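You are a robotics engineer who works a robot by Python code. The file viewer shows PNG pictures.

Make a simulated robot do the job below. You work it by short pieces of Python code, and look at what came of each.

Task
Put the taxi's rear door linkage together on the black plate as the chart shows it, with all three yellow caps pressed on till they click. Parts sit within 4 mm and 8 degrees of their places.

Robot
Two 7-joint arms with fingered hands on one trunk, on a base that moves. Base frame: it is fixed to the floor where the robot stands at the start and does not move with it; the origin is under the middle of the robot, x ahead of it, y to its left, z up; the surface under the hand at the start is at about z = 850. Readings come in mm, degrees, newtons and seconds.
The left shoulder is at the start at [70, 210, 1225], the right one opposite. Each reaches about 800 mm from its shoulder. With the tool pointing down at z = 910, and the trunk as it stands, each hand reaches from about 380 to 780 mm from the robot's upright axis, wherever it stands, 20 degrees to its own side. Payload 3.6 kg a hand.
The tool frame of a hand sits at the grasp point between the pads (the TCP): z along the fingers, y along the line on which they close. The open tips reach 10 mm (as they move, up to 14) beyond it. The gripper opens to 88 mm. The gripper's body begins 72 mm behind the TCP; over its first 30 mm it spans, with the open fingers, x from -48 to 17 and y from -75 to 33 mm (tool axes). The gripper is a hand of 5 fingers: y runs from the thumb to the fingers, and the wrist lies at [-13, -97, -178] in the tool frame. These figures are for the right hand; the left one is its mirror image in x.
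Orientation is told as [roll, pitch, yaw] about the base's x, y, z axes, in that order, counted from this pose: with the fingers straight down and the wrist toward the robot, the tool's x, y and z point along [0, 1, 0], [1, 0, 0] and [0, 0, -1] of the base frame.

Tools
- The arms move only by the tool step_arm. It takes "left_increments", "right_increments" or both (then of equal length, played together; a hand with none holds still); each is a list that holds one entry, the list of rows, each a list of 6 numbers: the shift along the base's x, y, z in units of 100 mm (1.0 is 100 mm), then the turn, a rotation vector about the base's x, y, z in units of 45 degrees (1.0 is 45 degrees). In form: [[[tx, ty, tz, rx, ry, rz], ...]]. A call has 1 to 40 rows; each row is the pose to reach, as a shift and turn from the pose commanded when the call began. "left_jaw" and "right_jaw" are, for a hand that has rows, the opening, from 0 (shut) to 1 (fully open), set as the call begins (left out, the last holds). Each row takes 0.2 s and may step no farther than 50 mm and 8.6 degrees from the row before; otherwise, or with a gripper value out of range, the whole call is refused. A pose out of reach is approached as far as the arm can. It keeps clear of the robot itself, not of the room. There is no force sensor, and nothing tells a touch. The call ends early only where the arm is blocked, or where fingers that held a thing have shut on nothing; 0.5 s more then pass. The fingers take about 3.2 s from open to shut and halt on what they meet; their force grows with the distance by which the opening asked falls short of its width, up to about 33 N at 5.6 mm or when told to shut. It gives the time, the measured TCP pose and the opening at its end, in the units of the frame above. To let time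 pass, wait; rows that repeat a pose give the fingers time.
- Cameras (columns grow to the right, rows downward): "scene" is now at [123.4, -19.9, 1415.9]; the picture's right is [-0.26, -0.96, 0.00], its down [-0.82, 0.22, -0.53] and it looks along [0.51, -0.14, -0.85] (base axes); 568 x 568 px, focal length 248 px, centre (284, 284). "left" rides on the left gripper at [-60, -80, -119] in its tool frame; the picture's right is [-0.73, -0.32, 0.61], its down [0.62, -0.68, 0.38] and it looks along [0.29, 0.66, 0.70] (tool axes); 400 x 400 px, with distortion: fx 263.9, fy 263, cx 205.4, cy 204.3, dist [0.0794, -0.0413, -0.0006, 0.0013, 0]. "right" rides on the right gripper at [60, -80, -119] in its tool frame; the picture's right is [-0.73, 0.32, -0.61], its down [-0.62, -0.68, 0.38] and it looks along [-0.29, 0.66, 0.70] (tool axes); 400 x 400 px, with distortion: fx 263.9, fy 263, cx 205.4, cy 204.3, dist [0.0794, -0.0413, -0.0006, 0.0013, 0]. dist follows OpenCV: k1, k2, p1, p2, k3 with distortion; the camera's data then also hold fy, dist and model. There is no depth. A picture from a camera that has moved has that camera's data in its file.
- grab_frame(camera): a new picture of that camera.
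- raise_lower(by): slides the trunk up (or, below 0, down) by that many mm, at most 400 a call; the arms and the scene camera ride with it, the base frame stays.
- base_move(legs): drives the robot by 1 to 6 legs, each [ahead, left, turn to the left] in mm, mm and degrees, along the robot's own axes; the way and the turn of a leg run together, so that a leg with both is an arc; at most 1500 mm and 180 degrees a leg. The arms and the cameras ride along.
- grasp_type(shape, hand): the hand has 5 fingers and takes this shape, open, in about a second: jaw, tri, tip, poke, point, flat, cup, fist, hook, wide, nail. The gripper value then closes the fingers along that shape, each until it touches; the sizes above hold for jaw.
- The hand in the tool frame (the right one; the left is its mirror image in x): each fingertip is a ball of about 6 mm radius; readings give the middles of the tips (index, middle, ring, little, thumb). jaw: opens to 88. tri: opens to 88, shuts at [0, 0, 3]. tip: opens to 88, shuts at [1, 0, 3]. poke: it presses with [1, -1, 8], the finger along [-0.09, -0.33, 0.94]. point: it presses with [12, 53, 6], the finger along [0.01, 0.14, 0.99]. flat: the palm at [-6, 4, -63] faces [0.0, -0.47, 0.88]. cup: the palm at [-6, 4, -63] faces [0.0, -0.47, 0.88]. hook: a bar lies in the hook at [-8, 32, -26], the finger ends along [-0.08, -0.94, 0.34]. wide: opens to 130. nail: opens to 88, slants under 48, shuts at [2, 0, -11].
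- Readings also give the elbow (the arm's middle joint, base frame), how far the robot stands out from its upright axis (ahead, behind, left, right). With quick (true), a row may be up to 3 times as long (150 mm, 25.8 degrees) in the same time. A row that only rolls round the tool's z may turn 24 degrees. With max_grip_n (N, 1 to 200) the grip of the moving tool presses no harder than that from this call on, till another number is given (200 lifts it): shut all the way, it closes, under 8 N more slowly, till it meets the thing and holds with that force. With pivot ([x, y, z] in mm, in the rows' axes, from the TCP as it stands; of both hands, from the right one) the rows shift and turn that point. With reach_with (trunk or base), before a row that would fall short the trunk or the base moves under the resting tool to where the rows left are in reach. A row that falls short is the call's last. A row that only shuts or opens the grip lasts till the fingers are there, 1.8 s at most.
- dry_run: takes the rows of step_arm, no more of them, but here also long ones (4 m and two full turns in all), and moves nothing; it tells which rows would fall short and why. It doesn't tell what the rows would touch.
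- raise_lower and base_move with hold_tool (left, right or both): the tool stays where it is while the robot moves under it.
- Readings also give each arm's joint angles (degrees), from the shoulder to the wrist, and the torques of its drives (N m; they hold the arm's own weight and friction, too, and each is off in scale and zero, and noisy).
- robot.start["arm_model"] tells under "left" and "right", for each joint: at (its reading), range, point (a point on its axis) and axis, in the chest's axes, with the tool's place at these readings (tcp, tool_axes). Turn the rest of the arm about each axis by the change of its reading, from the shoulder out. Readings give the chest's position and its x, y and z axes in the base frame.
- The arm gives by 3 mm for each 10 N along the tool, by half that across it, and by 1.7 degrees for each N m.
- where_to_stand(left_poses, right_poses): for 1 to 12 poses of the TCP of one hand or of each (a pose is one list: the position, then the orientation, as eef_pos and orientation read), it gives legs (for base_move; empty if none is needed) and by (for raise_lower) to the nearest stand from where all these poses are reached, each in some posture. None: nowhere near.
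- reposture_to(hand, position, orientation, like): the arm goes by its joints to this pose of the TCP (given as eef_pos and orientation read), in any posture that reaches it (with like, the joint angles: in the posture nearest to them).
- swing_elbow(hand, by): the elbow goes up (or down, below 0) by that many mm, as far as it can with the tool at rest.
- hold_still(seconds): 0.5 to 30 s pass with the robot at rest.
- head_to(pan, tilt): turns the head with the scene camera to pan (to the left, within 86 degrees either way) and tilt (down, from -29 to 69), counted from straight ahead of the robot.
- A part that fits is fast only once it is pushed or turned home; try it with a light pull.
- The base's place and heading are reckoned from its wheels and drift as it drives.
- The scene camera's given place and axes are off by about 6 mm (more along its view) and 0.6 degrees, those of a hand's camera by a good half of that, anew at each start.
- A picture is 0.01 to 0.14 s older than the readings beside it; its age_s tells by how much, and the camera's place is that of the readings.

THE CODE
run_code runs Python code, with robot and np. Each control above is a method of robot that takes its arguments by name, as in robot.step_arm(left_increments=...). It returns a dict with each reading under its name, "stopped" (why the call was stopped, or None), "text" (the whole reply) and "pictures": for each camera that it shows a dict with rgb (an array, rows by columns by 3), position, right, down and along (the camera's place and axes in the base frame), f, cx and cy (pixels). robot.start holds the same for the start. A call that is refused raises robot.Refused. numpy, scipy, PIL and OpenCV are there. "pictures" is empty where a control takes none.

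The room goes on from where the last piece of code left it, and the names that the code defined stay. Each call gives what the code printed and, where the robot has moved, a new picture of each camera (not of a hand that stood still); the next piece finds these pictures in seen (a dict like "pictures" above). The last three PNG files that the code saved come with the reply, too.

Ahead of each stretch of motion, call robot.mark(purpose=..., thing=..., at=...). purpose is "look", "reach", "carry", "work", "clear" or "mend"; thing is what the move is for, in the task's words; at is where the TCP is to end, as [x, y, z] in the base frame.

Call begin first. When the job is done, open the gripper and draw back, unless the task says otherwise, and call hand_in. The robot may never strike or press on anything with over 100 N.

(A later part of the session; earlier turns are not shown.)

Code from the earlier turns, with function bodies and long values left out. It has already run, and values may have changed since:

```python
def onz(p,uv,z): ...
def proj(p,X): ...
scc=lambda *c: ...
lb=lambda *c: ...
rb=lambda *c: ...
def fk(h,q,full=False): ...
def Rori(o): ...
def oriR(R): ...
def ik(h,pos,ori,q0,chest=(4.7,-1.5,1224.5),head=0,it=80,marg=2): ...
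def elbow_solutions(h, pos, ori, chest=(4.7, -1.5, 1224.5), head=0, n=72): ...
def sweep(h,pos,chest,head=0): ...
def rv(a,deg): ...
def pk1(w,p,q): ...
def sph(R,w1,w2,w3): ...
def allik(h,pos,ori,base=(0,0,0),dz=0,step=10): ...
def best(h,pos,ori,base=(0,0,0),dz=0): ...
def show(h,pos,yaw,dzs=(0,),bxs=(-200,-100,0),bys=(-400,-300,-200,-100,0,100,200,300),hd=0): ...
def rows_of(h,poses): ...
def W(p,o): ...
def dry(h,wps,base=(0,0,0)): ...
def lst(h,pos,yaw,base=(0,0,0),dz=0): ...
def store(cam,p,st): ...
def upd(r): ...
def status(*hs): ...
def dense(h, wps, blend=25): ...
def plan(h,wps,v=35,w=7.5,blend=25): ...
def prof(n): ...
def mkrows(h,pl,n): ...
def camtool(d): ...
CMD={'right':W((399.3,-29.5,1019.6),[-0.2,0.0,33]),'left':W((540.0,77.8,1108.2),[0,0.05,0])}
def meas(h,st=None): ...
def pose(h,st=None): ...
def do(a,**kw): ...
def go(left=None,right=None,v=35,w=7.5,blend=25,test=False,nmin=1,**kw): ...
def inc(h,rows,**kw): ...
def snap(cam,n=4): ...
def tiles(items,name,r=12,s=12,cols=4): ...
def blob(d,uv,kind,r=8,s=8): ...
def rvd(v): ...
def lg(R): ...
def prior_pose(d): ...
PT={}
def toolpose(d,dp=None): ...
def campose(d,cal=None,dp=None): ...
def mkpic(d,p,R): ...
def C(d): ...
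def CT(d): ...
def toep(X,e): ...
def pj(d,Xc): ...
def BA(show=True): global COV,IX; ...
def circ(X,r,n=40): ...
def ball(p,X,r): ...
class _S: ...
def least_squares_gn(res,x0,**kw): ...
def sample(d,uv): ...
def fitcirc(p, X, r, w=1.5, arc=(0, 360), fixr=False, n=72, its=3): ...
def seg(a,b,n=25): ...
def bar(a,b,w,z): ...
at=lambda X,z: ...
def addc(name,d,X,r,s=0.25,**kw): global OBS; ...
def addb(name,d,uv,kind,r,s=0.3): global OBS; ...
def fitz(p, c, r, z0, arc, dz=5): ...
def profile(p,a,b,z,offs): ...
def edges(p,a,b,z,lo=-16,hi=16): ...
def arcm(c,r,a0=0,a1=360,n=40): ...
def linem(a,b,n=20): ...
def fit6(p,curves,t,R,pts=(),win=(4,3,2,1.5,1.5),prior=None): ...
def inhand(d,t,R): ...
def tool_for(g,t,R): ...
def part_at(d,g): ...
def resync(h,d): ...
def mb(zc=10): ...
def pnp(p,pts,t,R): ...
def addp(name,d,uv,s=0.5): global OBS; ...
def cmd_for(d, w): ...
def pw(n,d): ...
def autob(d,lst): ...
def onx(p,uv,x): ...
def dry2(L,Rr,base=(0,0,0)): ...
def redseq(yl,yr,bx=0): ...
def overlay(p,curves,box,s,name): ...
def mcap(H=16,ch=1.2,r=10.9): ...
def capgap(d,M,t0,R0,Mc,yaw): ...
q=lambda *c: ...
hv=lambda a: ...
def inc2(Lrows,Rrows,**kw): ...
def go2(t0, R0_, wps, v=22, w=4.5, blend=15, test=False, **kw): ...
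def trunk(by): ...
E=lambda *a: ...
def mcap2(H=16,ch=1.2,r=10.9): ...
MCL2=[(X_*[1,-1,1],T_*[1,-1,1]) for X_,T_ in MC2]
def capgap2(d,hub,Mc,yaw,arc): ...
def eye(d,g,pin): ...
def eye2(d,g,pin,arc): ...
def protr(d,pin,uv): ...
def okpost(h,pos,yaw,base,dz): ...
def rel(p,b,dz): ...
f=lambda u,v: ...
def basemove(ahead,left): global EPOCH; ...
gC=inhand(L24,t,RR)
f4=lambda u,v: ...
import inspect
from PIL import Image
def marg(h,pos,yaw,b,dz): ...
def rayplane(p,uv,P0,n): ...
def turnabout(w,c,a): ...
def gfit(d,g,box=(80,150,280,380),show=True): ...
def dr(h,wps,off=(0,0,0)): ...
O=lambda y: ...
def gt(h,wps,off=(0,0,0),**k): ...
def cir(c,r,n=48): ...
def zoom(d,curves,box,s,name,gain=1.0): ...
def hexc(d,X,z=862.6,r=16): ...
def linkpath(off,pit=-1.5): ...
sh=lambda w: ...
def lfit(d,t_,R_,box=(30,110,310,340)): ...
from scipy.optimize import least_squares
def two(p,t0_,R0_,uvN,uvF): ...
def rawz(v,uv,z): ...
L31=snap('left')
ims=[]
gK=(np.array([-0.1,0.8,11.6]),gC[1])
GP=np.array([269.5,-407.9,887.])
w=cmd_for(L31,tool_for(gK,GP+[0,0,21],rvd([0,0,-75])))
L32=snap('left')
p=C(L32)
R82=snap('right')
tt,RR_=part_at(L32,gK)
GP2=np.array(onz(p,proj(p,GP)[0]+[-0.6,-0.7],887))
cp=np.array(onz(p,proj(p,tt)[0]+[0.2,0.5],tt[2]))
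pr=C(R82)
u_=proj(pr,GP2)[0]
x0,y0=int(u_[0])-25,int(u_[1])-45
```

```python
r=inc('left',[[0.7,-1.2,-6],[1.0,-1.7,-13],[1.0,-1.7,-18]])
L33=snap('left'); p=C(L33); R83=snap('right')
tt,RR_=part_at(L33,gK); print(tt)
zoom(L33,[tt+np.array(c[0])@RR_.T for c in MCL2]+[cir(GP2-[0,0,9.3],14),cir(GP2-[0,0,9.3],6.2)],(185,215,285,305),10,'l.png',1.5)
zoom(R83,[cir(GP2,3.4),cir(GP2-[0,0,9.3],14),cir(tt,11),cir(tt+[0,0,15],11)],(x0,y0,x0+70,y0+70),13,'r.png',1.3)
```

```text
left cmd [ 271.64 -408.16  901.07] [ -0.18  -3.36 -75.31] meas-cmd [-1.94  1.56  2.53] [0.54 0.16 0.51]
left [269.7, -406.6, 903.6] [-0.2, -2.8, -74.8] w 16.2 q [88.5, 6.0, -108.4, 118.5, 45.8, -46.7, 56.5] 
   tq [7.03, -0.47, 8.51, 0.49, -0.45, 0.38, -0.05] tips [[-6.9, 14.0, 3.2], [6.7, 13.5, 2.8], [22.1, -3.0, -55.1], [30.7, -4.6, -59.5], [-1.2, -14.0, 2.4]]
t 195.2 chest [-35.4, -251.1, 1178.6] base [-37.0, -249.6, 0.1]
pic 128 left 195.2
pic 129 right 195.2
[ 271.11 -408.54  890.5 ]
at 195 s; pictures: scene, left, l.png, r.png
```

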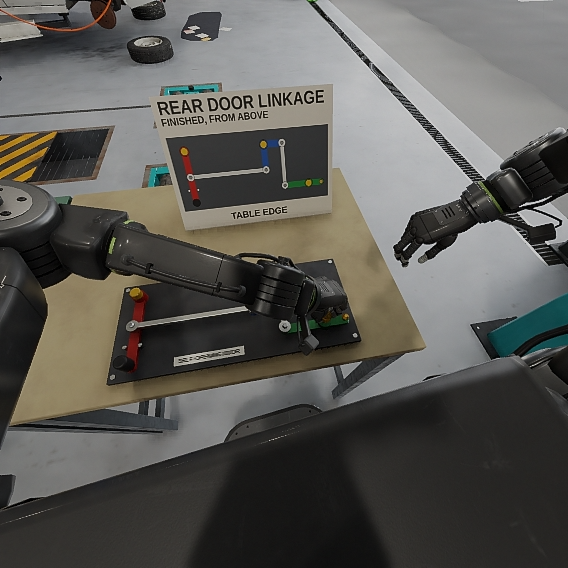

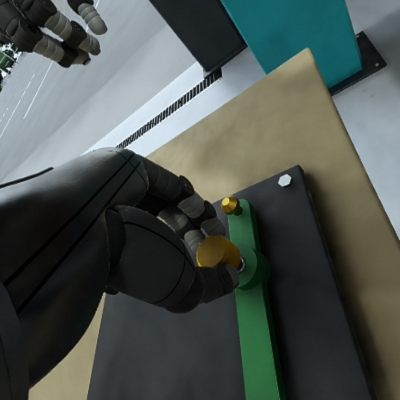

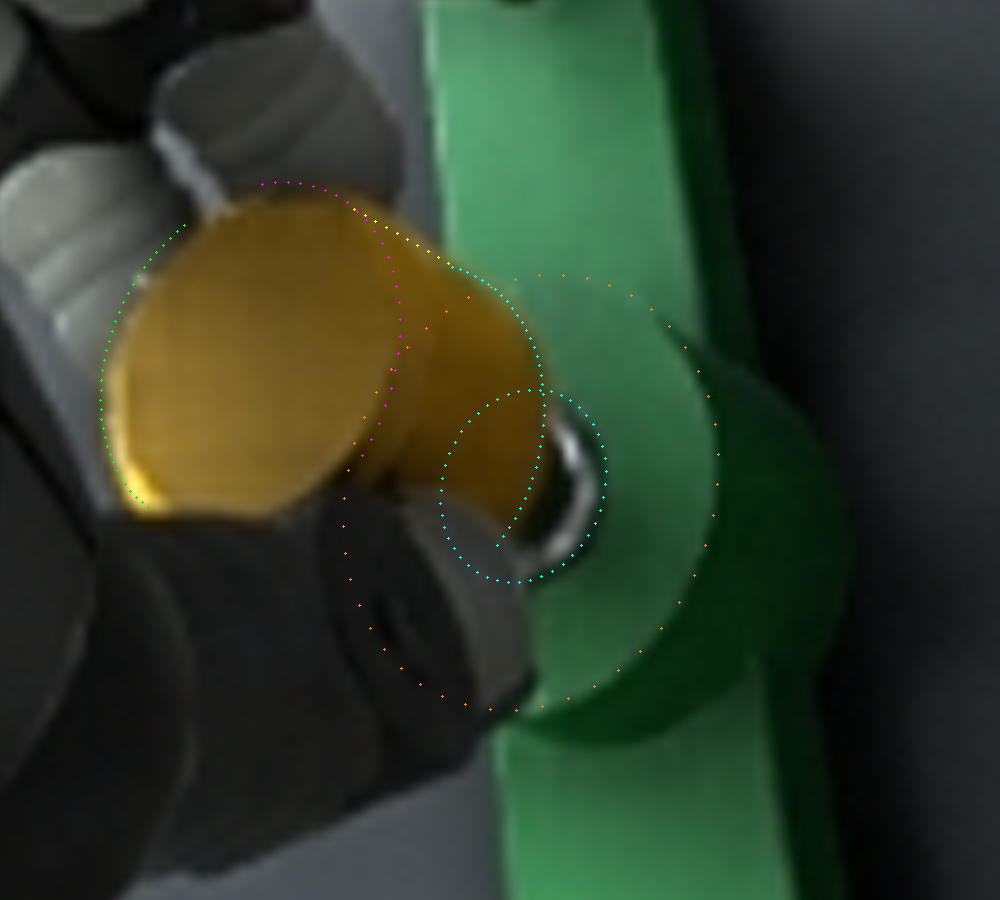

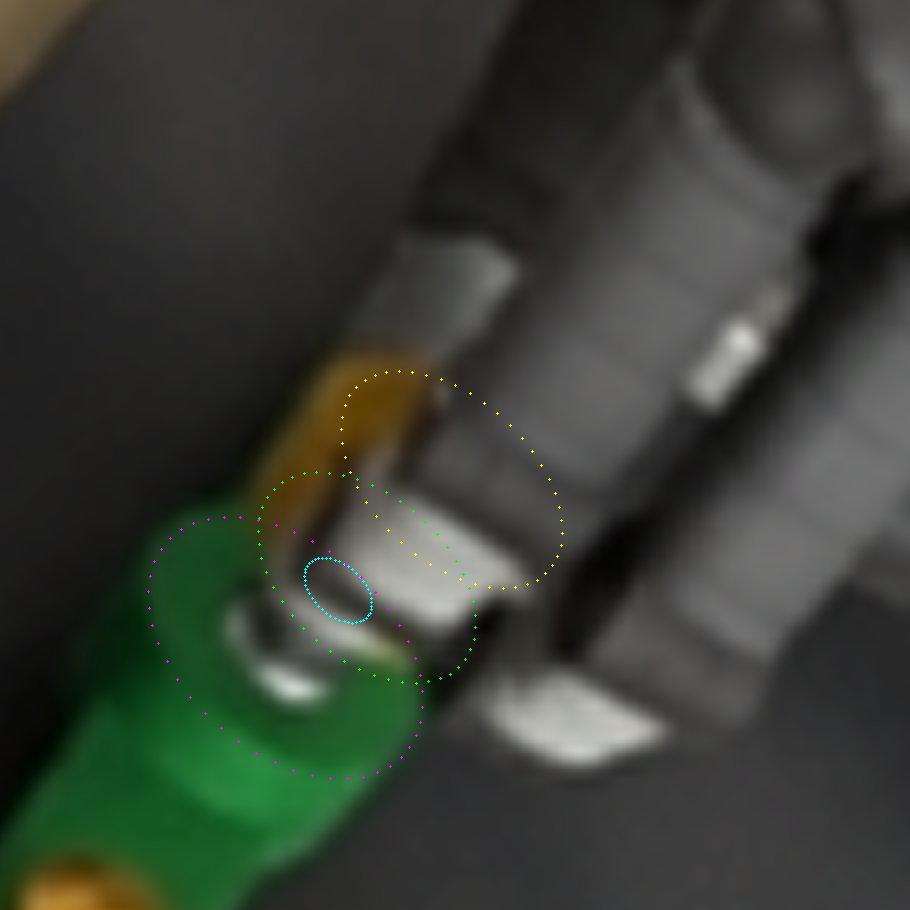

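```python
r=inc('left',[[-0.5,-0.35,-2.5],[-0.5,-0.35,-5.5],[-0.5,-0.35,-8.5]])
L34=snap('left'); L34['contact']=True; p=C(L34)
HT=GP2-[0,0,9.3]
tt,RR_=part_at(L34,gK); print(tt)
zoom(L34,[tt+np.array(c[0])@RR_.T for c in MCL2]+[cir(HT,14),cir(HT,11)],(185,215,285,305),10,'l.png',1.5)
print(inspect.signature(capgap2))
```

```text
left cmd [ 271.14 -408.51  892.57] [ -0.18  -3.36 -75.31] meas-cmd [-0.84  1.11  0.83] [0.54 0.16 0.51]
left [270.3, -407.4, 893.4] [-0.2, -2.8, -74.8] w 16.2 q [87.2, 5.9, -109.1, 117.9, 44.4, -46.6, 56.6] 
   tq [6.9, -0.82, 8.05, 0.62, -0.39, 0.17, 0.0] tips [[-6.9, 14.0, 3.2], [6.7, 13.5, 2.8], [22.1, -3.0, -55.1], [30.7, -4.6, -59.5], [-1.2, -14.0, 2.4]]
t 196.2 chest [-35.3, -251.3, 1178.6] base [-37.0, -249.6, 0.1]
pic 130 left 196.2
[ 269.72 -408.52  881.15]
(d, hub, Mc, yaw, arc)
at 196 s; pictures: scene, left, l.png
```

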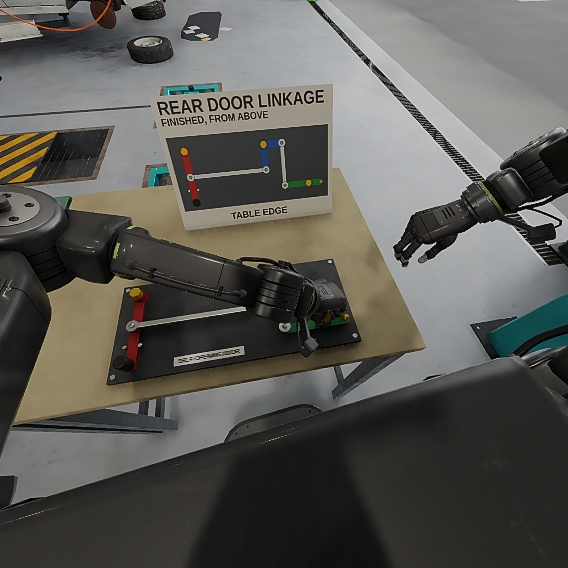

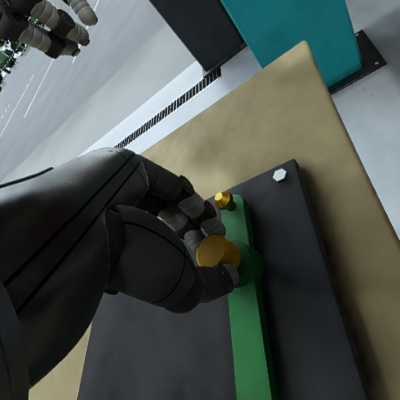

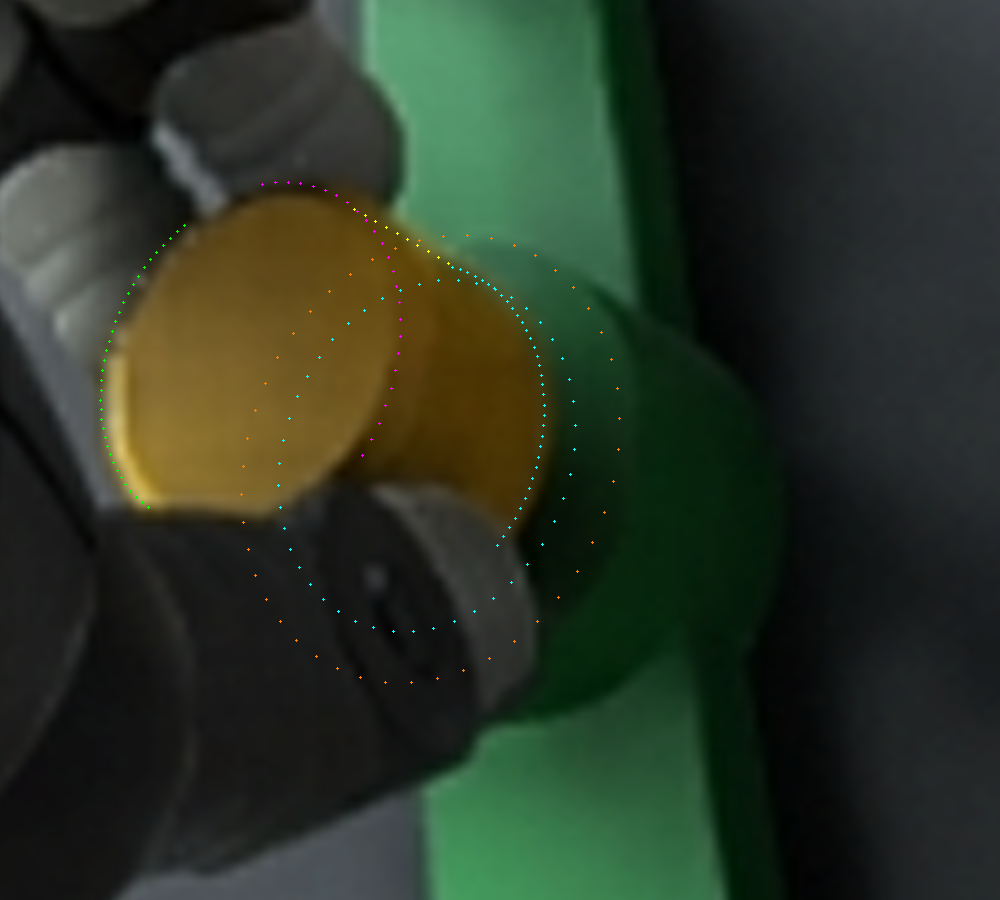

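```python
robot.mark(purpose="work",thing="third yellow cap",at=[270.0,-408.0,888.0])
r=inc('left',[[0,0,-1.5],[0,0,-3],[0,0,-5],[0,0,-7],[0,0,-9],[0,0,-10.7]],left_jaw=0,max_grip_n=20)
L35=snap('left'); L35['contact']=True; p=C(L35)
tt,RR_=part_at(L35,gK); print(tt)
zoom(L35,[tt+np.array(c[0])@RR_.T for c in MCL2]+[cir(HT,14),cir(HT,11)],(185,215,285,305),10,'l.png',1.7)
for d in (L34,L35):
    try: print(capgap2(d,HT,MCL2,-75,(150,260)))
    except Exception as e: print('err',e)
```

```text
[array([[ 256.4 , -400.58,  877.7 ],
       [ 256.08, -401.17,  877.7 ],
       [ 255.79, -401.77,  877.7 ],
       [ 255.52, -402.39,  877.7 ],
       [ 255.29, -403.02,  877.7 ],
       [ 255.09, -403.66,  877.7 ],
       [ 254.91, -404.31,  877.7 ],
       [ 254.77, -404.97,  877.7 ],
       [ 254.66, -405.63,  877.7 ],
       [ 254.58, -406.3 ,  877.7 ],
       [ 254.54, -406.97,  877.7 ],
       [ 254.53, -407.64,  877.7 ],
       [ 254.54, -408.31,  877.7 ],
       [ 254.6 , -408.98,  877.7 ],
       [ 254.68, -409.65,  877.7 ],
       [ 254.79, -410.31,  877.7 ],
       [ 254.94, -410.97,  877.7 ],
       [ 255.12, -411.61,  877.7 ],
       [ 255.33, -412.25,  877.7 ],
       [ 255.57, -412.88,  877.7 ],
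       [ 255.84, -413.49,  877.7 ],
       [ 256.14, -414.1 ,  877.7 ],
       [ 256.46, -414.68,  877.7 ],
       [ 256.82, -415.25,  877.7 ],
       [ 257.2 , -415.81,  877.7 ],
       [ 257.61, -416.34,  877.7 ],
       [ 258.04, -416.85,  877.7 ],
       [ 258.5 , -417.35,  877.7 ],
       [ 258.98, -417.82,  877.7 ],
       [ 259.48, -418.26,  877.7 ],
       [ 260.  , -418.69,  877.7 ],
       [ 260.55, -419.08,  877.7 ],
       [ 261.11, -419.45,  877.7 ],
       [ 261.69, -419.79,  877.7 ],
       [ 262.28, -420.11,  877.7 ],
       [ 262.89, -420.39,  877.7 ],
       [ 263.51, -420.65,  877.7 ],
       [ 264.14, -420.87,  877.7 ],
       [ 264.78, -421.07,  877.7 ],
       [ 265.44, -421.23,  877.7 ]]), array([[ 262.27, -416.51,  882.3 ],
       [ 261.77, -416.13,  882.3 ],
       [ 261.29, -415.73,  882.3 ],
       [ 260.84, -415.3 ,  882.3 ],
       [ 260.41, -414.85,  882.3 ],
       [ 260.  , -414.37,  882.3 ],
       [ 259.63, -413.87,  882.3 ],
       [ 259.28, -413.35,  882.3 ],
       [ 258.97, -412.81,  882.3 ],
       [ 258.68, -412.26,  882.3 ],
       [ 258.43, -411.69,  882.3 ],
       [ 258.21, -411.1 ,  882.3 ],
       [ 258.03, -410.5 ,  882.3 ],
       [ 257.88, -409.9 ,  882.3 ],
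       [ 257.76, -409.28,  882.3 ],
       [ 257.68, -408.66,  882.3 ],
       [ 257.64, -408.04,  882.3 ],
       [ 257.63, -407.42,  882.3 ],
       [ 257.65, -406.79,  882.3 ],
       [ 257.72, -406.17,  882.3 ],
       [ 257.82, -405.55,  882.3 ],
       [ 257.95, -404.94,  882.3 ],
       [ 258.12, -404.34,  882.3 ],
       [ 258.32, -403.75,  882.3 ],
       [ 258.56, -403.17,  882.3 ],
       [ 258.83, -402.61,  882.3 ],
       [ 259.13, -402.06,  882.3 ],
       [ 259.46, -401.53,  882.3 ],
       [ 259.82, -401.02,  882.3 ],
       [ 260.21, -400.53,  882.3 ],
       [ 260.63, -400.07,  882.3 ],
       [ 261.07, -399.62,  882.3 ],
       [ 261.54, -399.21,  882.3 ],
       [ 262.03, -398.82,  882.3 ],
       [ 262.54, -398.47,  882.3 ],
       [ 275.38, -400.72,  898.3 ],
       [ 275.8 , -401.16,  898.3 ],
       [ 276.18, -401.63,  898.3 ],
       [ 276.54, -402.11,  898.3 ],
       [ 276.87, -402.62,  898.3 ],
       [ 277.16, -403.15,  898.3 ],
       [ 277.42, -403.7 ,  898.3 ],
       [ 277.64, -404.26,  898.3 ],
       [ 277.83, -404.83,  898.3 ],
       [ 277.98, -405.42,  898.3 ],
       [ 278.1 , -406.01,  898.3 ],
       [ 278.18, -406.61,  898.3 ],
       [ 278.22, -407.22,  898.3 ],
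       [ 278.22, -407.82,  898.3 ],
       [ 278.19, -408.42,  898.3 ],
       [ 278.12, -409.02,  898.3 ],
       [ 278.01, -409.62,  898.3 ],
       [ 277.86, -410.21,  898.3 ],
       [ 277.68, -410.78,  898.3 ],
       [ 277.46, -411.35,  898.3 ],
       [ 277.21, -411.9 ,  898.3 ],
       [ 276.93, -412.43,  898.3 ],
       [ 276.61, -412.94,  898.3 ],
       [ 276.26, -413.44,  898.3 ],
       [ 275.88, -413.91,  898.3 ],
       [ 275.47, -414.35,  898.3 ],
       [ 275.03, -414.77,  898.3 ],
       [ 274.57, -415.16,  898.3 ],
       [ 274.09, -415.52,  898.3 ],
       [ 273.58, -415.86,  898.3 ],
       [ 273.06, -416.15,  898.3 ],
       [ 272.52, -416.42,  898.3 ],
       [ 271.96, -416.65,  898.3 ],
       [ 271.38, -416.85,  898.3 ],
       [ 270.8 , -417.01,  898.3 ]])]
hub [ 268.58 -408.7   877.7 ] cap gap 0.6 bottom arc 1.0 top arc 0.4
[array([[ 256.45, -401.7 ,  877.7 ],
       [ 256.13, -402.29,  877.7 ],
       [ 255.84, -402.89,  877.7 ],
       [ 255.57, -403.51,  877.7 ],
       [ 255.34, -404.14,  877.7 ],
       [ 255.14, -404.78,  877.7 ],
       [ 254.96, -405.43,  877.7 ],
       [ 254.82, -406.09,  877.7 ],
       [ 254.71, -406.75,  877.7 ],
       [ 254.64, -407.42,  877.7 ],
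       [ 254.59, -408.09,  877.7 ],
       [ 254.58, -408.76,  877.7 ],
       [ 254.6 , -409.43,  877.7 ],
       [ 254.65, -410.1 ,  877.7 ],
       [ 254.73, -410.77,  877.7 ],
       [ 254.85, -411.43,  877.7 ],
       [ 254.99, -412.09,  877.7 ],
       [ 255.17, -412.73,  877.7 ],
       [ 255.38, -413.37,  877.7 ],
       [ 255.62, -414.  ,  877.7 ],
       [ 255.89, -414.62,  877.7 ],
       [ 256.19, -415.22,  877.7 ],
       [ 256.51, -415.8 ,  877.7 ],
       [ 256.87, -416.38,  877.7 ],
       [ 257.25, -416.93,  877.7 ],
       [ 257.66, -417.46,  877.7 ],
       [ 258.09, -417.98,  877.7 ],
       [ 258.55, -418.47,  877.7 ],
       [ 259.03, -418.94,  877.7 ],
       [ 259.53, -419.38,  877.7 ],
       [ 260.05, -419.81,  877.7 ],
       [ 260.6 , -420.2 ,  877.7 ],
       [ 261.16, -420.57,  877.7 ],
       [ 261.74, -420.91,  877.7 ],
       [ 262.33, -421.23,  877.7 ],
       [ 262.94, -421.51,  877.7 ],
       [ 263.56, -421.77,  877.7 ],
       [ 264.19, -422.  ,  877.7 ],
       [ 264.84, -422.19,  877.7 ],
       [ 265.49, -422.35,  877.7 ]]), array([[ 262.33, -417.63,  878.3 ],
       [ 261.82, -417.26,  878.3 ],
       [ 261.34, -416.85,  878.3 ],
       [ 260.89, -416.43,  878.3 ],
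       [ 260.46, -415.97,  878.3 ],
       [ 260.06, -415.5 ,  878.3 ],
       [ 259.68, -415.  ,  878.3 ],
       [ 259.33, -414.48,  878.3 ],
       [ 259.02, -413.94,  878.3 ],
       [ 258.73, -413.38,  878.3 ],
       [ 258.48, -412.81,  878.3 ],
       [ 258.26, -412.22,  878.3 ],
       [ 258.08, -411.63,  878.3 ],
       [ 257.93, -411.02,  878.3 ],
       [ 257.81, -410.4 ,  878.3 ],
       [ 257.73, -409.78,  878.3 ],
       [ 257.69, -409.16,  878.3 ],
       [ 257.68, -408.54,  878.3 ],
       [ 257.71, -407.91,  878.3 ],
       [ 257.77, -407.29,  878.3 ],
       [ 257.87, -406.67,  878.3 ],
       [ 258.  , -406.06,  878.3 ],
       [ 258.17, -405.46,  878.3 ],
       [ 258.37, -404.87,  878.3 ],
       [ 258.61, -404.29,  878.3 ],
       [ 258.88, -403.73,  878.3 ],
       [ 259.18, -403.18,  878.3 ],
       [ 259.51, -402.65,  878.3 ],
       [ 259.87, -402.14,  878.3 ],
       [ 260.26, -401.65,  878.3 ],
       [ 260.68, -401.19,  878.3 ],
       [ 261.12, -400.75,  878.3 ],
       [ 261.59, -400.33,  878.3 ],
       [ 262.08, -399.95,  878.3 ],
       [ 262.6 , -399.59,  878.3 ],
       [ 275.44, -401.84,  894.3 ],
       [ 275.85, -402.28,  894.3 ],
       [ 276.24, -402.75,  894.3 ],
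       [ 276.59, -403.24,  894.3 ],
       [ 276.92, -403.74,  894.3 ],
       [ 277.21, -404.27,  894.3 ],
       [ 277.47, -404.82,  894.3 ],
       [ 277.69, -405.38,  894.3 ],
       [ 277.88, -405.96,  894.3 ],
       [ 278.03, -406.54,  894.3 ],
       [ 278.15, -407.13,  894.3 ],
       [ 278.23, -407.73,  894.3 ],
       [ 278.27, -408.34,  894.3 ],
       [ 278.27, -408.94,  894.3 ],
       [ 278.24, -409.54,  894.3 ],
       [ 278.17, -410.15,  894.3 ],
       [ 278.06, -410.74,  894.3 ],
       [ 277.91, -411.33,  894.3 ],
       [ 277.73, -411.9 ,  894.3 ],
       [ 277.52, -412.47,  894.3 ],
       [ 277.26, -413.02,  894.3 ],
       [ 276.98, -413.55,  894.3 ],
       [ 276.66, -414.06,  894.3 ],
       [ 276.31, -414.56,  894.3 ],
       [ 275.93, -415.03,  894.3 ],
       [ 275.52, -415.47,  894.3 ],
       [ 275.09, -415.89,  894.3 ],
       [ 274.63, -416.28,  894.3 ],
       [ 274.14, -416.65,  894.3 ],
       [ 273.64, -416.98,  894.3 ],
       [ 273.11, -417.28,  894.3 ],
       [ 272.57, -417.54,  894.3 ],
       [ 272.01, -417.77,  894.3 ],
       [ 271.44, -417.97,  894.3 ],
       [ 270.85, -418.13,  894.3 ]])]
at 198 s; pictures: scene, left, l.png
```

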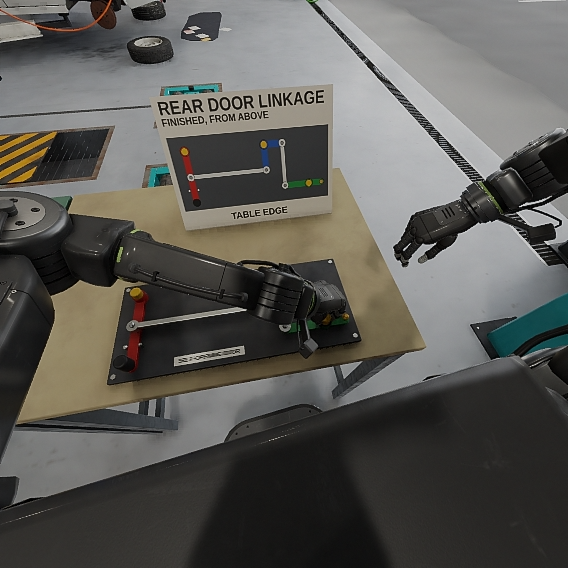

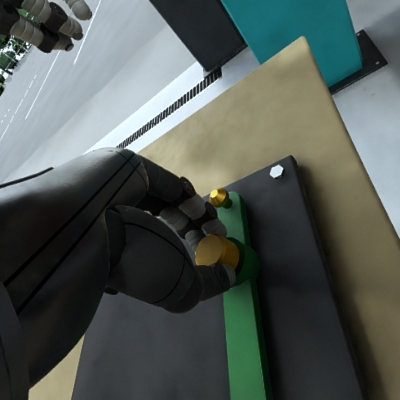

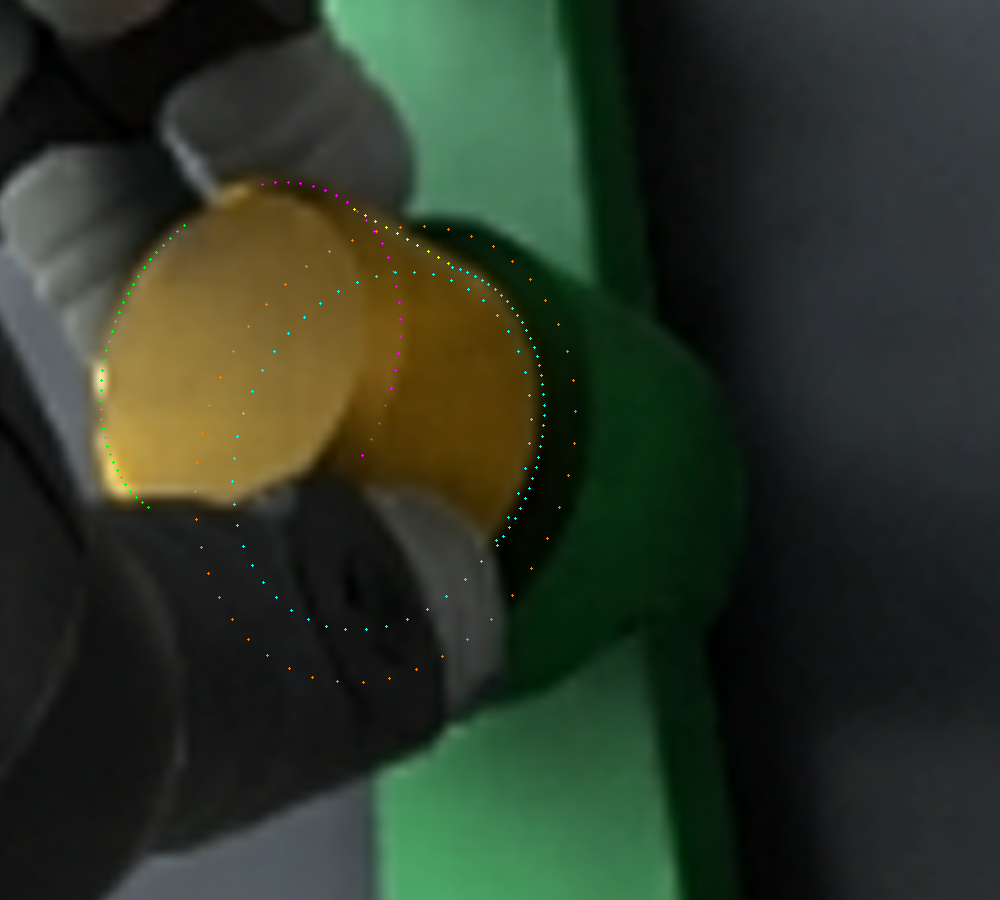

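```python
status()
r=inc('left',[[0,0,4],[0,0,7],[0,0,9.5]])
L36=snap('left'); L36['contact']=True
cv=capgap2(L36,HT,MCL2,-75,(150,260))
zoom(L36,cv,(185,215,285,305),10,'l.png',1.7);
```

```text
left [268.3, -407.7, 889.1] [-0.1, -3.0, -74.9] w 13.3 q [86.1, 5.8, -109.4, 117.3, 43.1, -46.4, 56.6] 
   tq [4.73, -1.63, 3.54, 0.61, 0.43, -0.08, -0.05] tips [[-6.6, 12.9, 3.3], [6.3, 12.5, 2.1], [22.1, -3.0, -55.1], [30.7, -4.6, -59.5], [0.9, -12.7, 1.6]]
right [301.1, -579.7, 988.9] [0.1, -1.7, 80.2] w 22.5 q [-17.6, 146.6, -30.5, 121.6, -157.6, -46.8, -136.7] 
   tq [5.28, 6.98, 2.43, -1.97, 0.43, -0.34, -0.04] tips [[7.0, 15.4, 2.5], [-7.2, 16.9, 2.6], [-20.7, -6.1, -46.6], [-31.3, -7.2, -52.1], [-0.3, -17.4, 2.1]]
t 197.7 chest [-35.1, -250.8, 1176.0] base [-36.9, -249.6, 0.1]
left cmd [ 271.14 -408.51  891.37] [ -0.18  -3.36 -75.31] meas-cmd [-2.64  0.31 -1.47] [0.44 0.14 0.41]
left [268.5, -408.2, 889.9] [-0.2, -2.9, -74.9] w 12.9 q [86.5, 5.8, -109.2, 117.7, 43.7, -46.8, 56.5] 
   tq [8.28, -1.44, 12.51, 1.06, -0.78, 1.0, 0.1] tips [[-6.6, 12.9, 3.3], [8.1, 11.7, 3.0], [22.1, -3.0, -55.1], [30.7, -4.6, -59.5], [-0.1, -13.8, 1.9]]
t 198.8 chest [-34.5, -251.8, 1176.5] base [-37.0, -249.7, 0.1]
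pic 132 left 198.8
hub [ 268.91 -408.51  877.7 ] cap gap 0.3 bottom arc 0.8 top arc 0.2
at 199 s; pictures: scene, l.png
```

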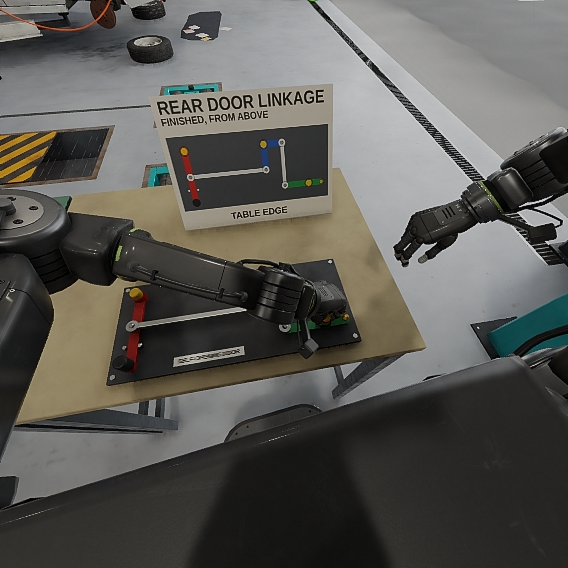

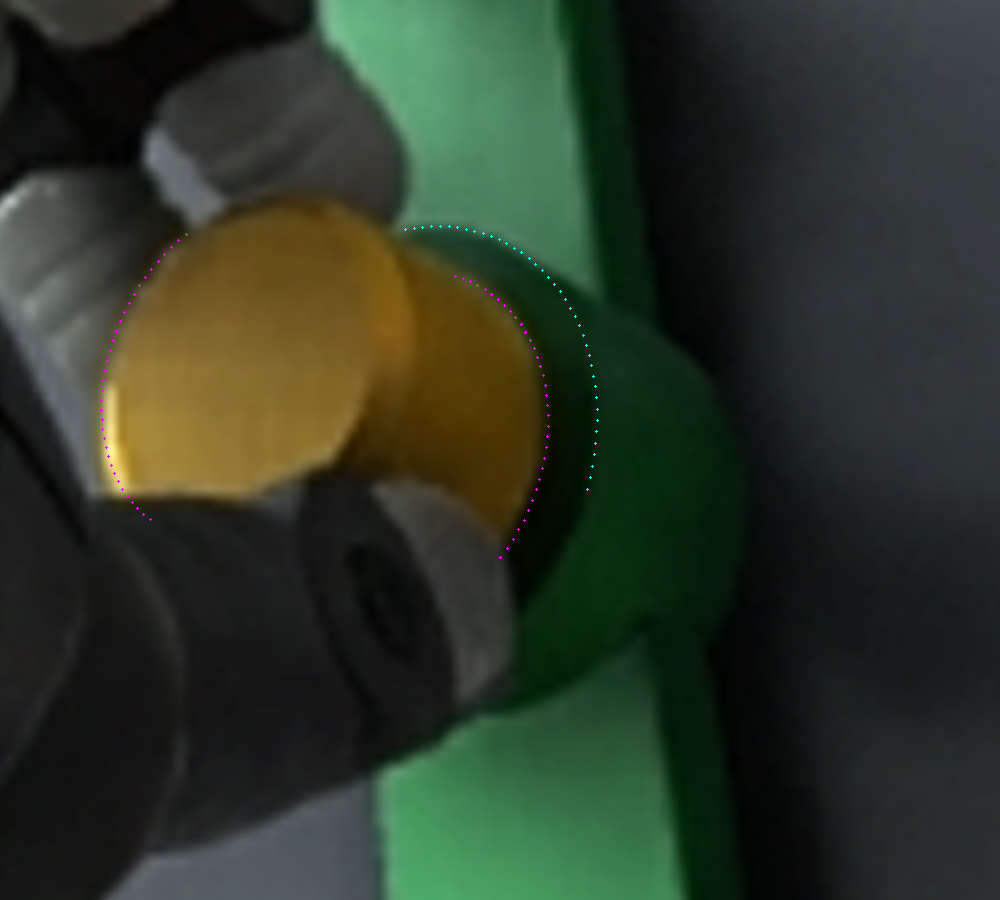

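```python
robot.mark(purpose="clear",thing="third yellow cap",at=[330.0,40.0,1030.0])
r=inc('left',[[0,0,-1.5]],left_jaw=0.42)
L37=snap('left')
cv=capgap2(L37,HT,MCL2,-75,(150,260))
c0=np.array(CMD['left'][0])
r=go(left=[(c0+[0,0,60],CMD['left'][1]),W([350,-200,1010],[0,-3,-65]),W([330,40,1030],[0,-3,-55])],blend=25,v=40)
S90=snap('scene'); L90=snap('left'); R90=snap('right')
Image.fromarray(S90['rgb'][70:400,90:400]).resize((1240,1320),Image.LANCZOS).save('s.png')
Image.fromarray(R90['rgb'][0:270,60:300]).resize((960,1080),Image.LANCZOS).save('r.png')
Image.fromarray(L90['rgb']).resize((1000,1000),Image.LANCZOS).save('l.png')
```

```text
left cmd [ 271.14 -408.51  889.87] [ -0.18  -3.36 -75.31] meas-cmd [-2.34  2.61  0.83] [0.44 0.14 0.41]
left [268.8, -405.9, 890.7] [-0.2, -2.9, -74.9] w 17.2 q [86.6, 5.9, -109.1, 117.8, 43.9, -46.7, 56.4] 
   tq [7.7, -0.55, 9.1, 0.88, -0.34, 0.27, 0.0] tips [[-7.3, 15.6, 4.0], [9.0, 15.0, 3.8], [22.1, -3.0, -55.1], [30.7, -4.6, -59.5], [1.0, -15.4, 3.5]]
t 199.5 chest [-34.0, -252.3, 1176.5] base [-37.0, -249.6, 0.1]
pic 133 left 199.5
hub [ 269.02 -407.47  877.7 ] cap gap 0.8 bottom arc 1.6 top arc 0.7
rows 15
left cmd [ 330.   40. 1030.] [  0.  -3. -55.] meas-cmd [-2.7  1.7  2.1] [0.41 0.29 0.4 ]
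left [327.3, 41.7, 1032.1] [0.0, -2.5, -54.6] w 38.1 q [113.8, 98.1, -105.5, 131.3, 107.9, -61.4, -23.8] 
   tq [2.67, -3.04, 8.23, 0.05, 0.19, 0.38, 0.04] tips [[-7.4, 24.4, 2.8], [7.8, 24.0, 2.7], [20.7, -6.2, -45.7], [29.9, -7.5, -52.4], [1.0, -24.8, 1.7]]
t 204.2 chest [-36.2, -249.1, 1176.5] base [-37.0, -249.6, 0.1]
pic 134 scene 204.2
pic 135 left 204.2
pic 136 right 204.2
at 204 s; pictures: scene, left, s.png, r.png, l.png
```

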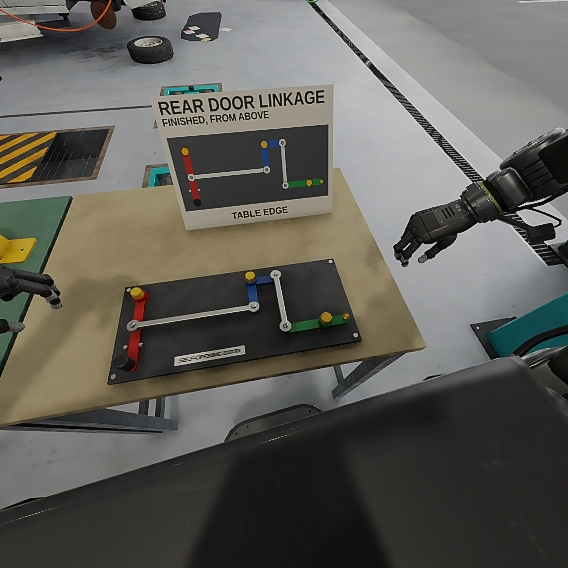

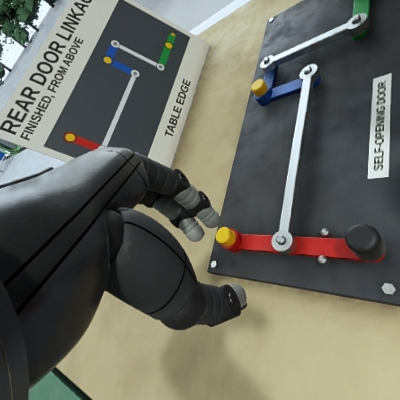

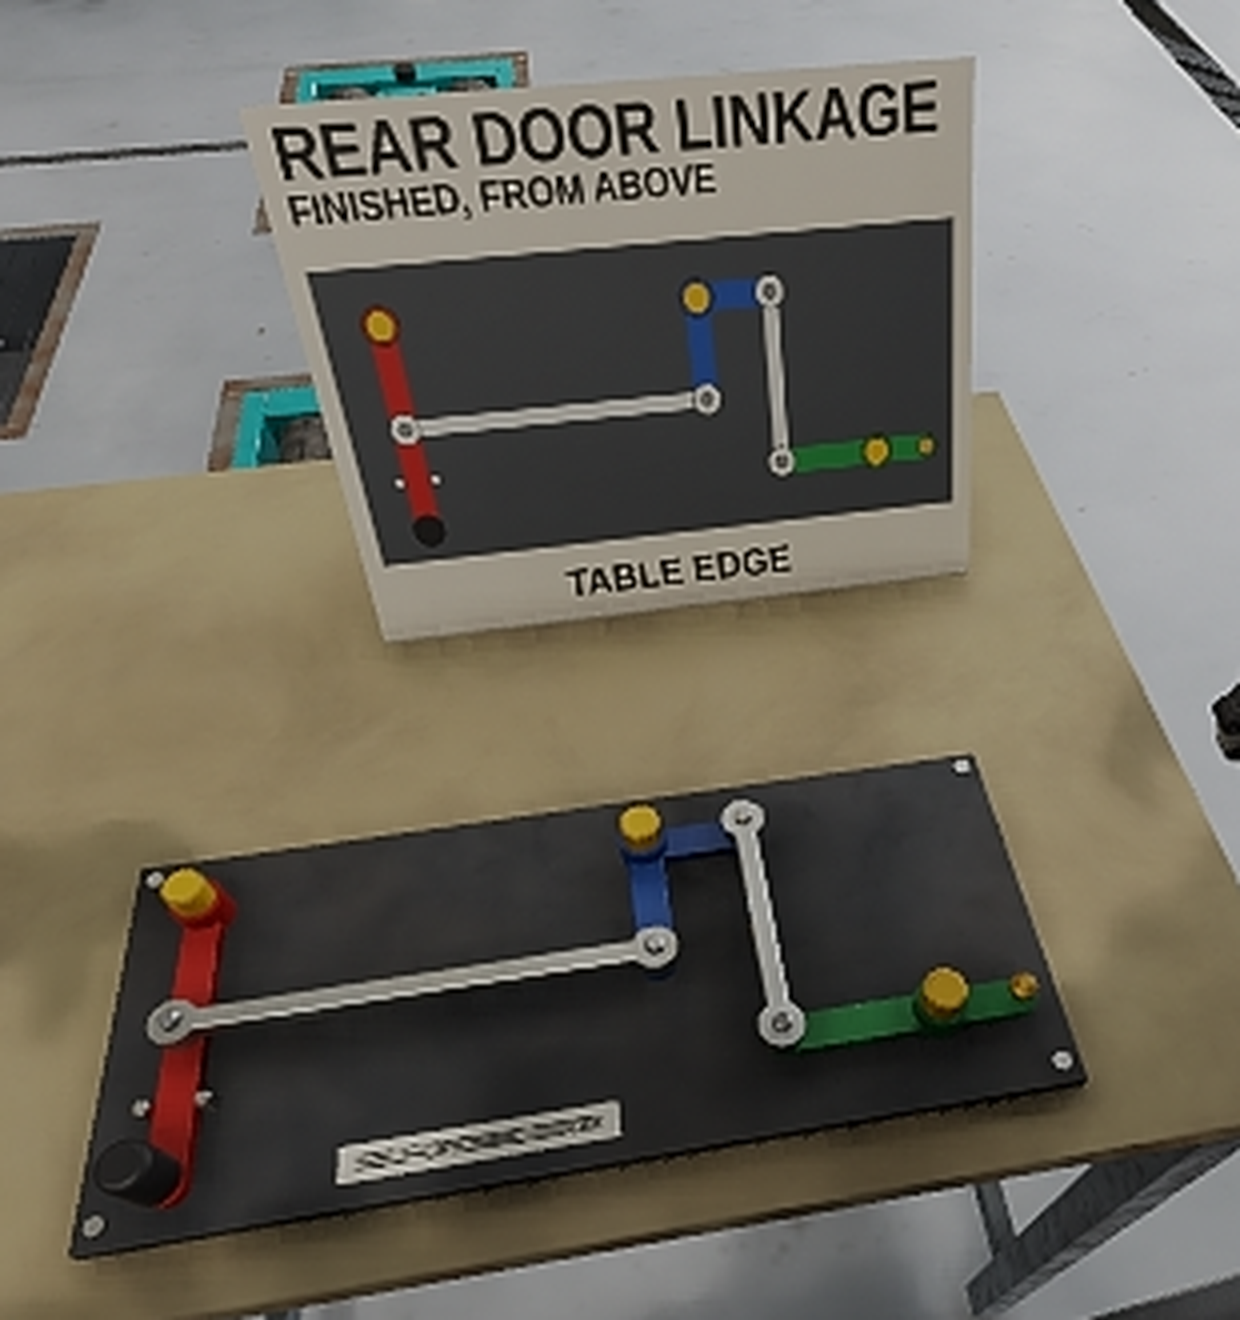

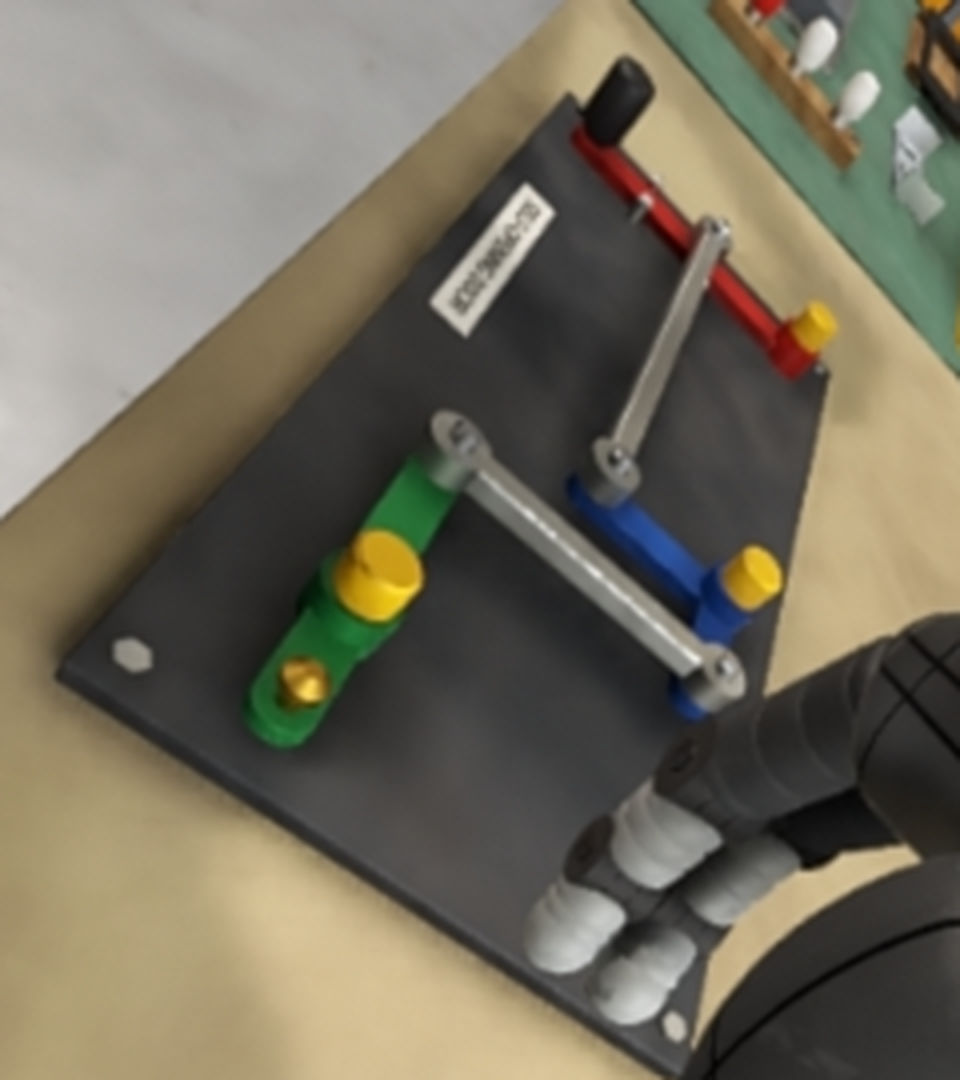

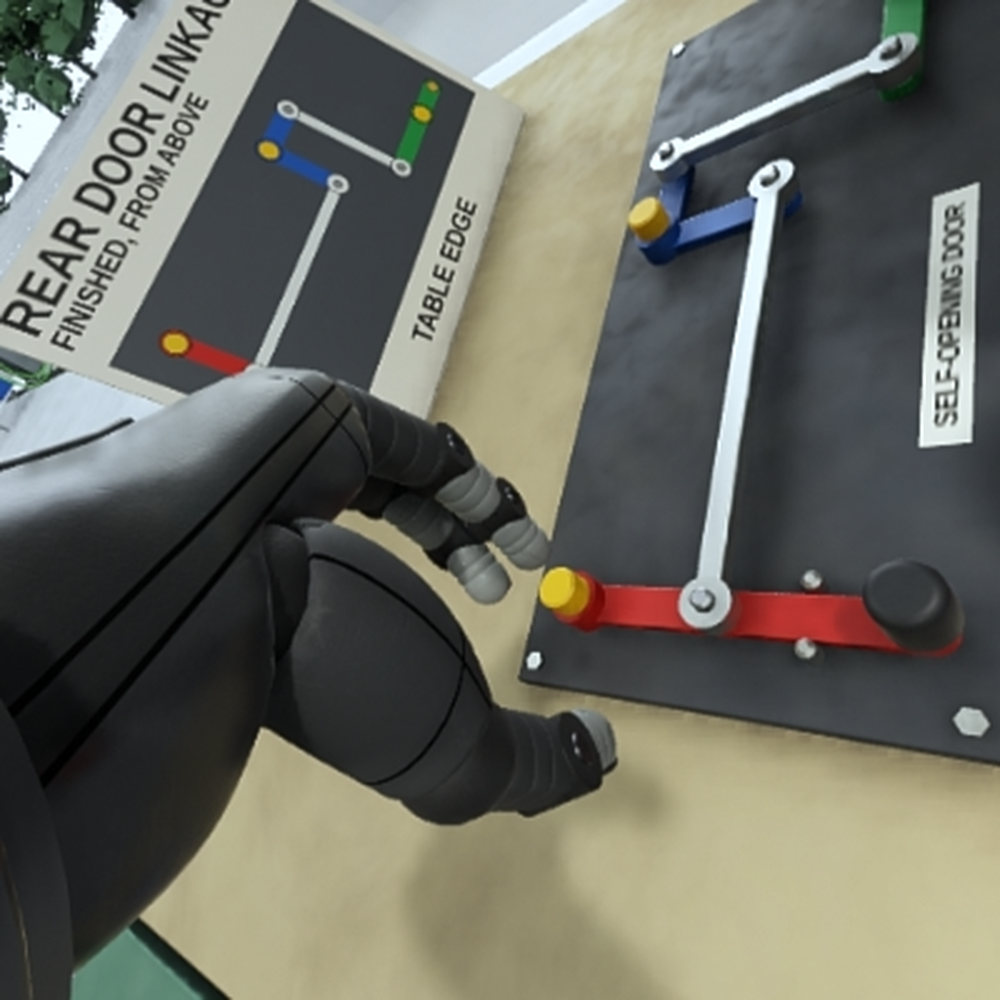

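```python
import cv2
ps=C(S90); pr=C(R90); pl=C(L90)
s_=lambda x,y:(90+x/4,70+y/4); r_=lambda x,y:(60+x/4,y/4); l_=lambda x,y:(x/2.5,y/2.5)
# chart -> plate frame (mm), via the plate's corners
corn=[np.array(onz(ps,s_(*q),859.5))[:2] for q in [(141,868),(972,754),(1086,1078),(71,1254)]]
H=cv2.getPerspectiveTransform(np.float32([(306,273),(953,217),(951,501),(384,567)]),np.float32(corn))
ch={'red cap':(380,326),'red pin':(405,429),'blue long pin':(707,399),'blue cap':(696,297),'blue short pin':(769,290),'green pin':(781,461),'green cap':(876,451),'peg':(926,445)}
re={'red cap':((183,886),894),'red pin':((169,1021),881),'blue long pin':((655,944),881),'blue cap':((641,823),894),'blue short pin':((742,817),881),'green pin':((781,1023),881),'green cap':((947,987),894),'peg':((1025,984),884)}
P={}
for k in ch:
    a=cv2.perspectiveTransform(np.float32([[ch[k]]]),H)[0,0]; b=np.array(onz(ps,s_(*re[k][0]),re[k][1]))[:2]; P[k]=b
    print(k,a,b,round(float(np.linalg.norm(a-b)),1))
ang=lambda a,b:round(float(np.degrees(np.arctan2(*(b-a)[[1,0]]))),1)
print('plate',ang(corn[3],corn[0]),ang(corn[1],corn[0]),'red',ang(P['red pin'],P['red cap']),'blue',ang(P['blue long pin'],P['blue cap']),'green',ang(P['green cap'],P['green pin']),'long',ang(P['blue long pin'],P['red pin']),'short',ang(P['green pin'],P['blue short pin']))
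def tri2(obs):
    return least_squares(lambda X:np.concatenate([proj(p_,X)[0]-uv for p_,uv in obs]),[330,-250,880]).x
print('red cap',tri2([(ps,s_(183,886)),(pr,r_(820,317)),(pl,l_(558,589))]))
print('blue cap',tri2([(ps,s_(641,823)),(pr,r_(760,568)),(pl,l_(645,213))]))
print('green cap',tri2([(ps,s_(947,987)),(pr,r_(389,561))]))
ims=[np.array(zoom(d,[cir(HT,14),cir(HT+[0,0,0.5],11),cir(HT+[0,0,16.5],9.8)],(130,120,180,170),11,None,1.1)) for d in (R82,R90)]
Image.fromarray(np.hstack(ims)).save('r.png')
```

```text
red cap [431.61 -28.3 ] [429.92 -29.12] 1.9
red pin [357.97 -22.61] [357.18 -19.31] 3.4
blue long pin [ 335.62 -270.32] [ 337.13 -269.95] 1.6
blue cap [ 409.78 -276.03] [ 407.57 -277.14] 2.5
blue short pin [ 404.75 -335.46] [ 405.7 -335.3] 1.0
green pin [ 276.27 -324.52] [ 275.82 -324.  ] 0.7
green cap [ 268.57 -409.15] [ 268.02 -410.12] 1.1
peg [ 265.05 -454.39] [ 263.07 -453.49] 2.2
plate -4.6 85.0 red -7.7 blue -5.8 green 84.8 long 85.4 short -5.0
red cap [432.67 -26.17 891.19]
blue cap [ 411.09 -276.03  891.62]
green cap [ 270.03 -410.18  893.77]
at 204 s; pictures: r.png
```

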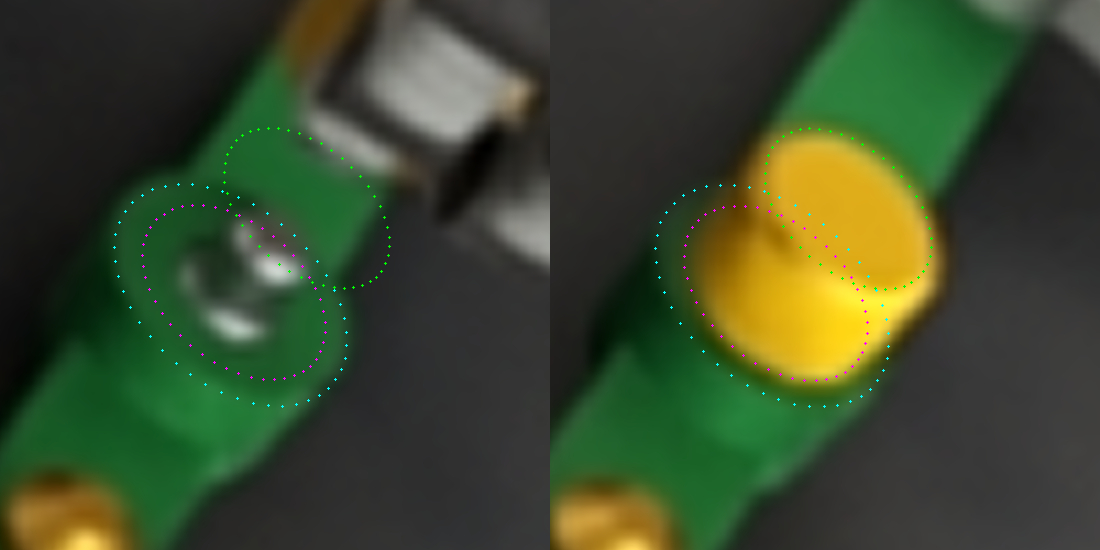

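```python
FL=np.array(onz(pl,l_(533.5,660),862.6)); NL=np.array(onz(pl,l_(970,721),862.6)); FR=np.array(onz(pl,l_(678,49),862.6))
print(FL,NL,FR,np.linalg.norm(FL-NL),np.linalg.norm(FL-FR))
ex=(FL-NL)/np.linalg.norm(FL-NL); ey=np.array([-ex[1],ex[0],0])
loc=lambda X:np.round([(np.array(X)-FL)@ex,(np.array(X)-FL)@ey],1)
for k,uv,z in [('red cap top',(558,589),893.8),('red eye',(704,603),881),('red pin top',(700,600),887),('stopR',(811,577),873),('stopL',(805,649),873),('blue long eye',(770,177),881),('blue cap top',(645,213),893.8)]:
    print(k,loc(onz(pl,l_(*uv),z)))
FL0=np.array(PT['scrFL']); e0=(FL0-np.array(PT['scrNL'])); e0/=np.linalg.norm(e0); f0=np.array([-e0[1],e0[0],0])
nom={k:np.array([(np.array(PT[k])-FL0)@e0,(np.array(PT[k])-FL0)@f0,PT[k][2]]) for k in ['rpost','bpost','gpost','stopL','stopR']}; print(nom)
Wd=lambda a,b,z:np.array([*(FL+a*ex+b*ey)[:2],z])
a,b=nom['rpost'][:2]
cur=[cir(Wd(a,b,893.8),10),cir(Wd(a-75,b,881),12),np.array([Wd(a-s,b+10,867.5) for s in np.linspace(15,150,50)]),np.array([Wd(a-s,b-10,867.5) for s in np.linspace(15,150,50)]),cir(Wd(*nom['stopL']),3.5),cir(Wd(*nom['stopR']),3.5)]
zoom(L90,cur,(205,205,400,300),6,'l.png',1.1);
```

```text
[464.18   4.   862.6 ] [268.46  20.6  862.6 ] [ 422.39 -481.36  862.6 ] 196.42031871220394 487.1480508819122
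red cap top [-31.1 -31.4]
red eye [-103.4  -31.8]
red pin top [-104.4  -31.3]
stopR [-144.3  -48. ]
stopL [-144.5  -17.3]
blue long eye [-102.6 -284.7]
blue cap top [ -31.2 -280. ]
{'rpost': array([-27.8 , -32.93, 886.91]), 'bpost': array([ -27.48, -283.25,  886.87]), 'gpost': array([-157.94, -427.57,  886.92]), 'stopL': array([-142.8 ,  -18.21,  871.45]), 'stopR': array([-142.73,  -47.91,  871.45])}
at 204 s; pictures: l.png
```

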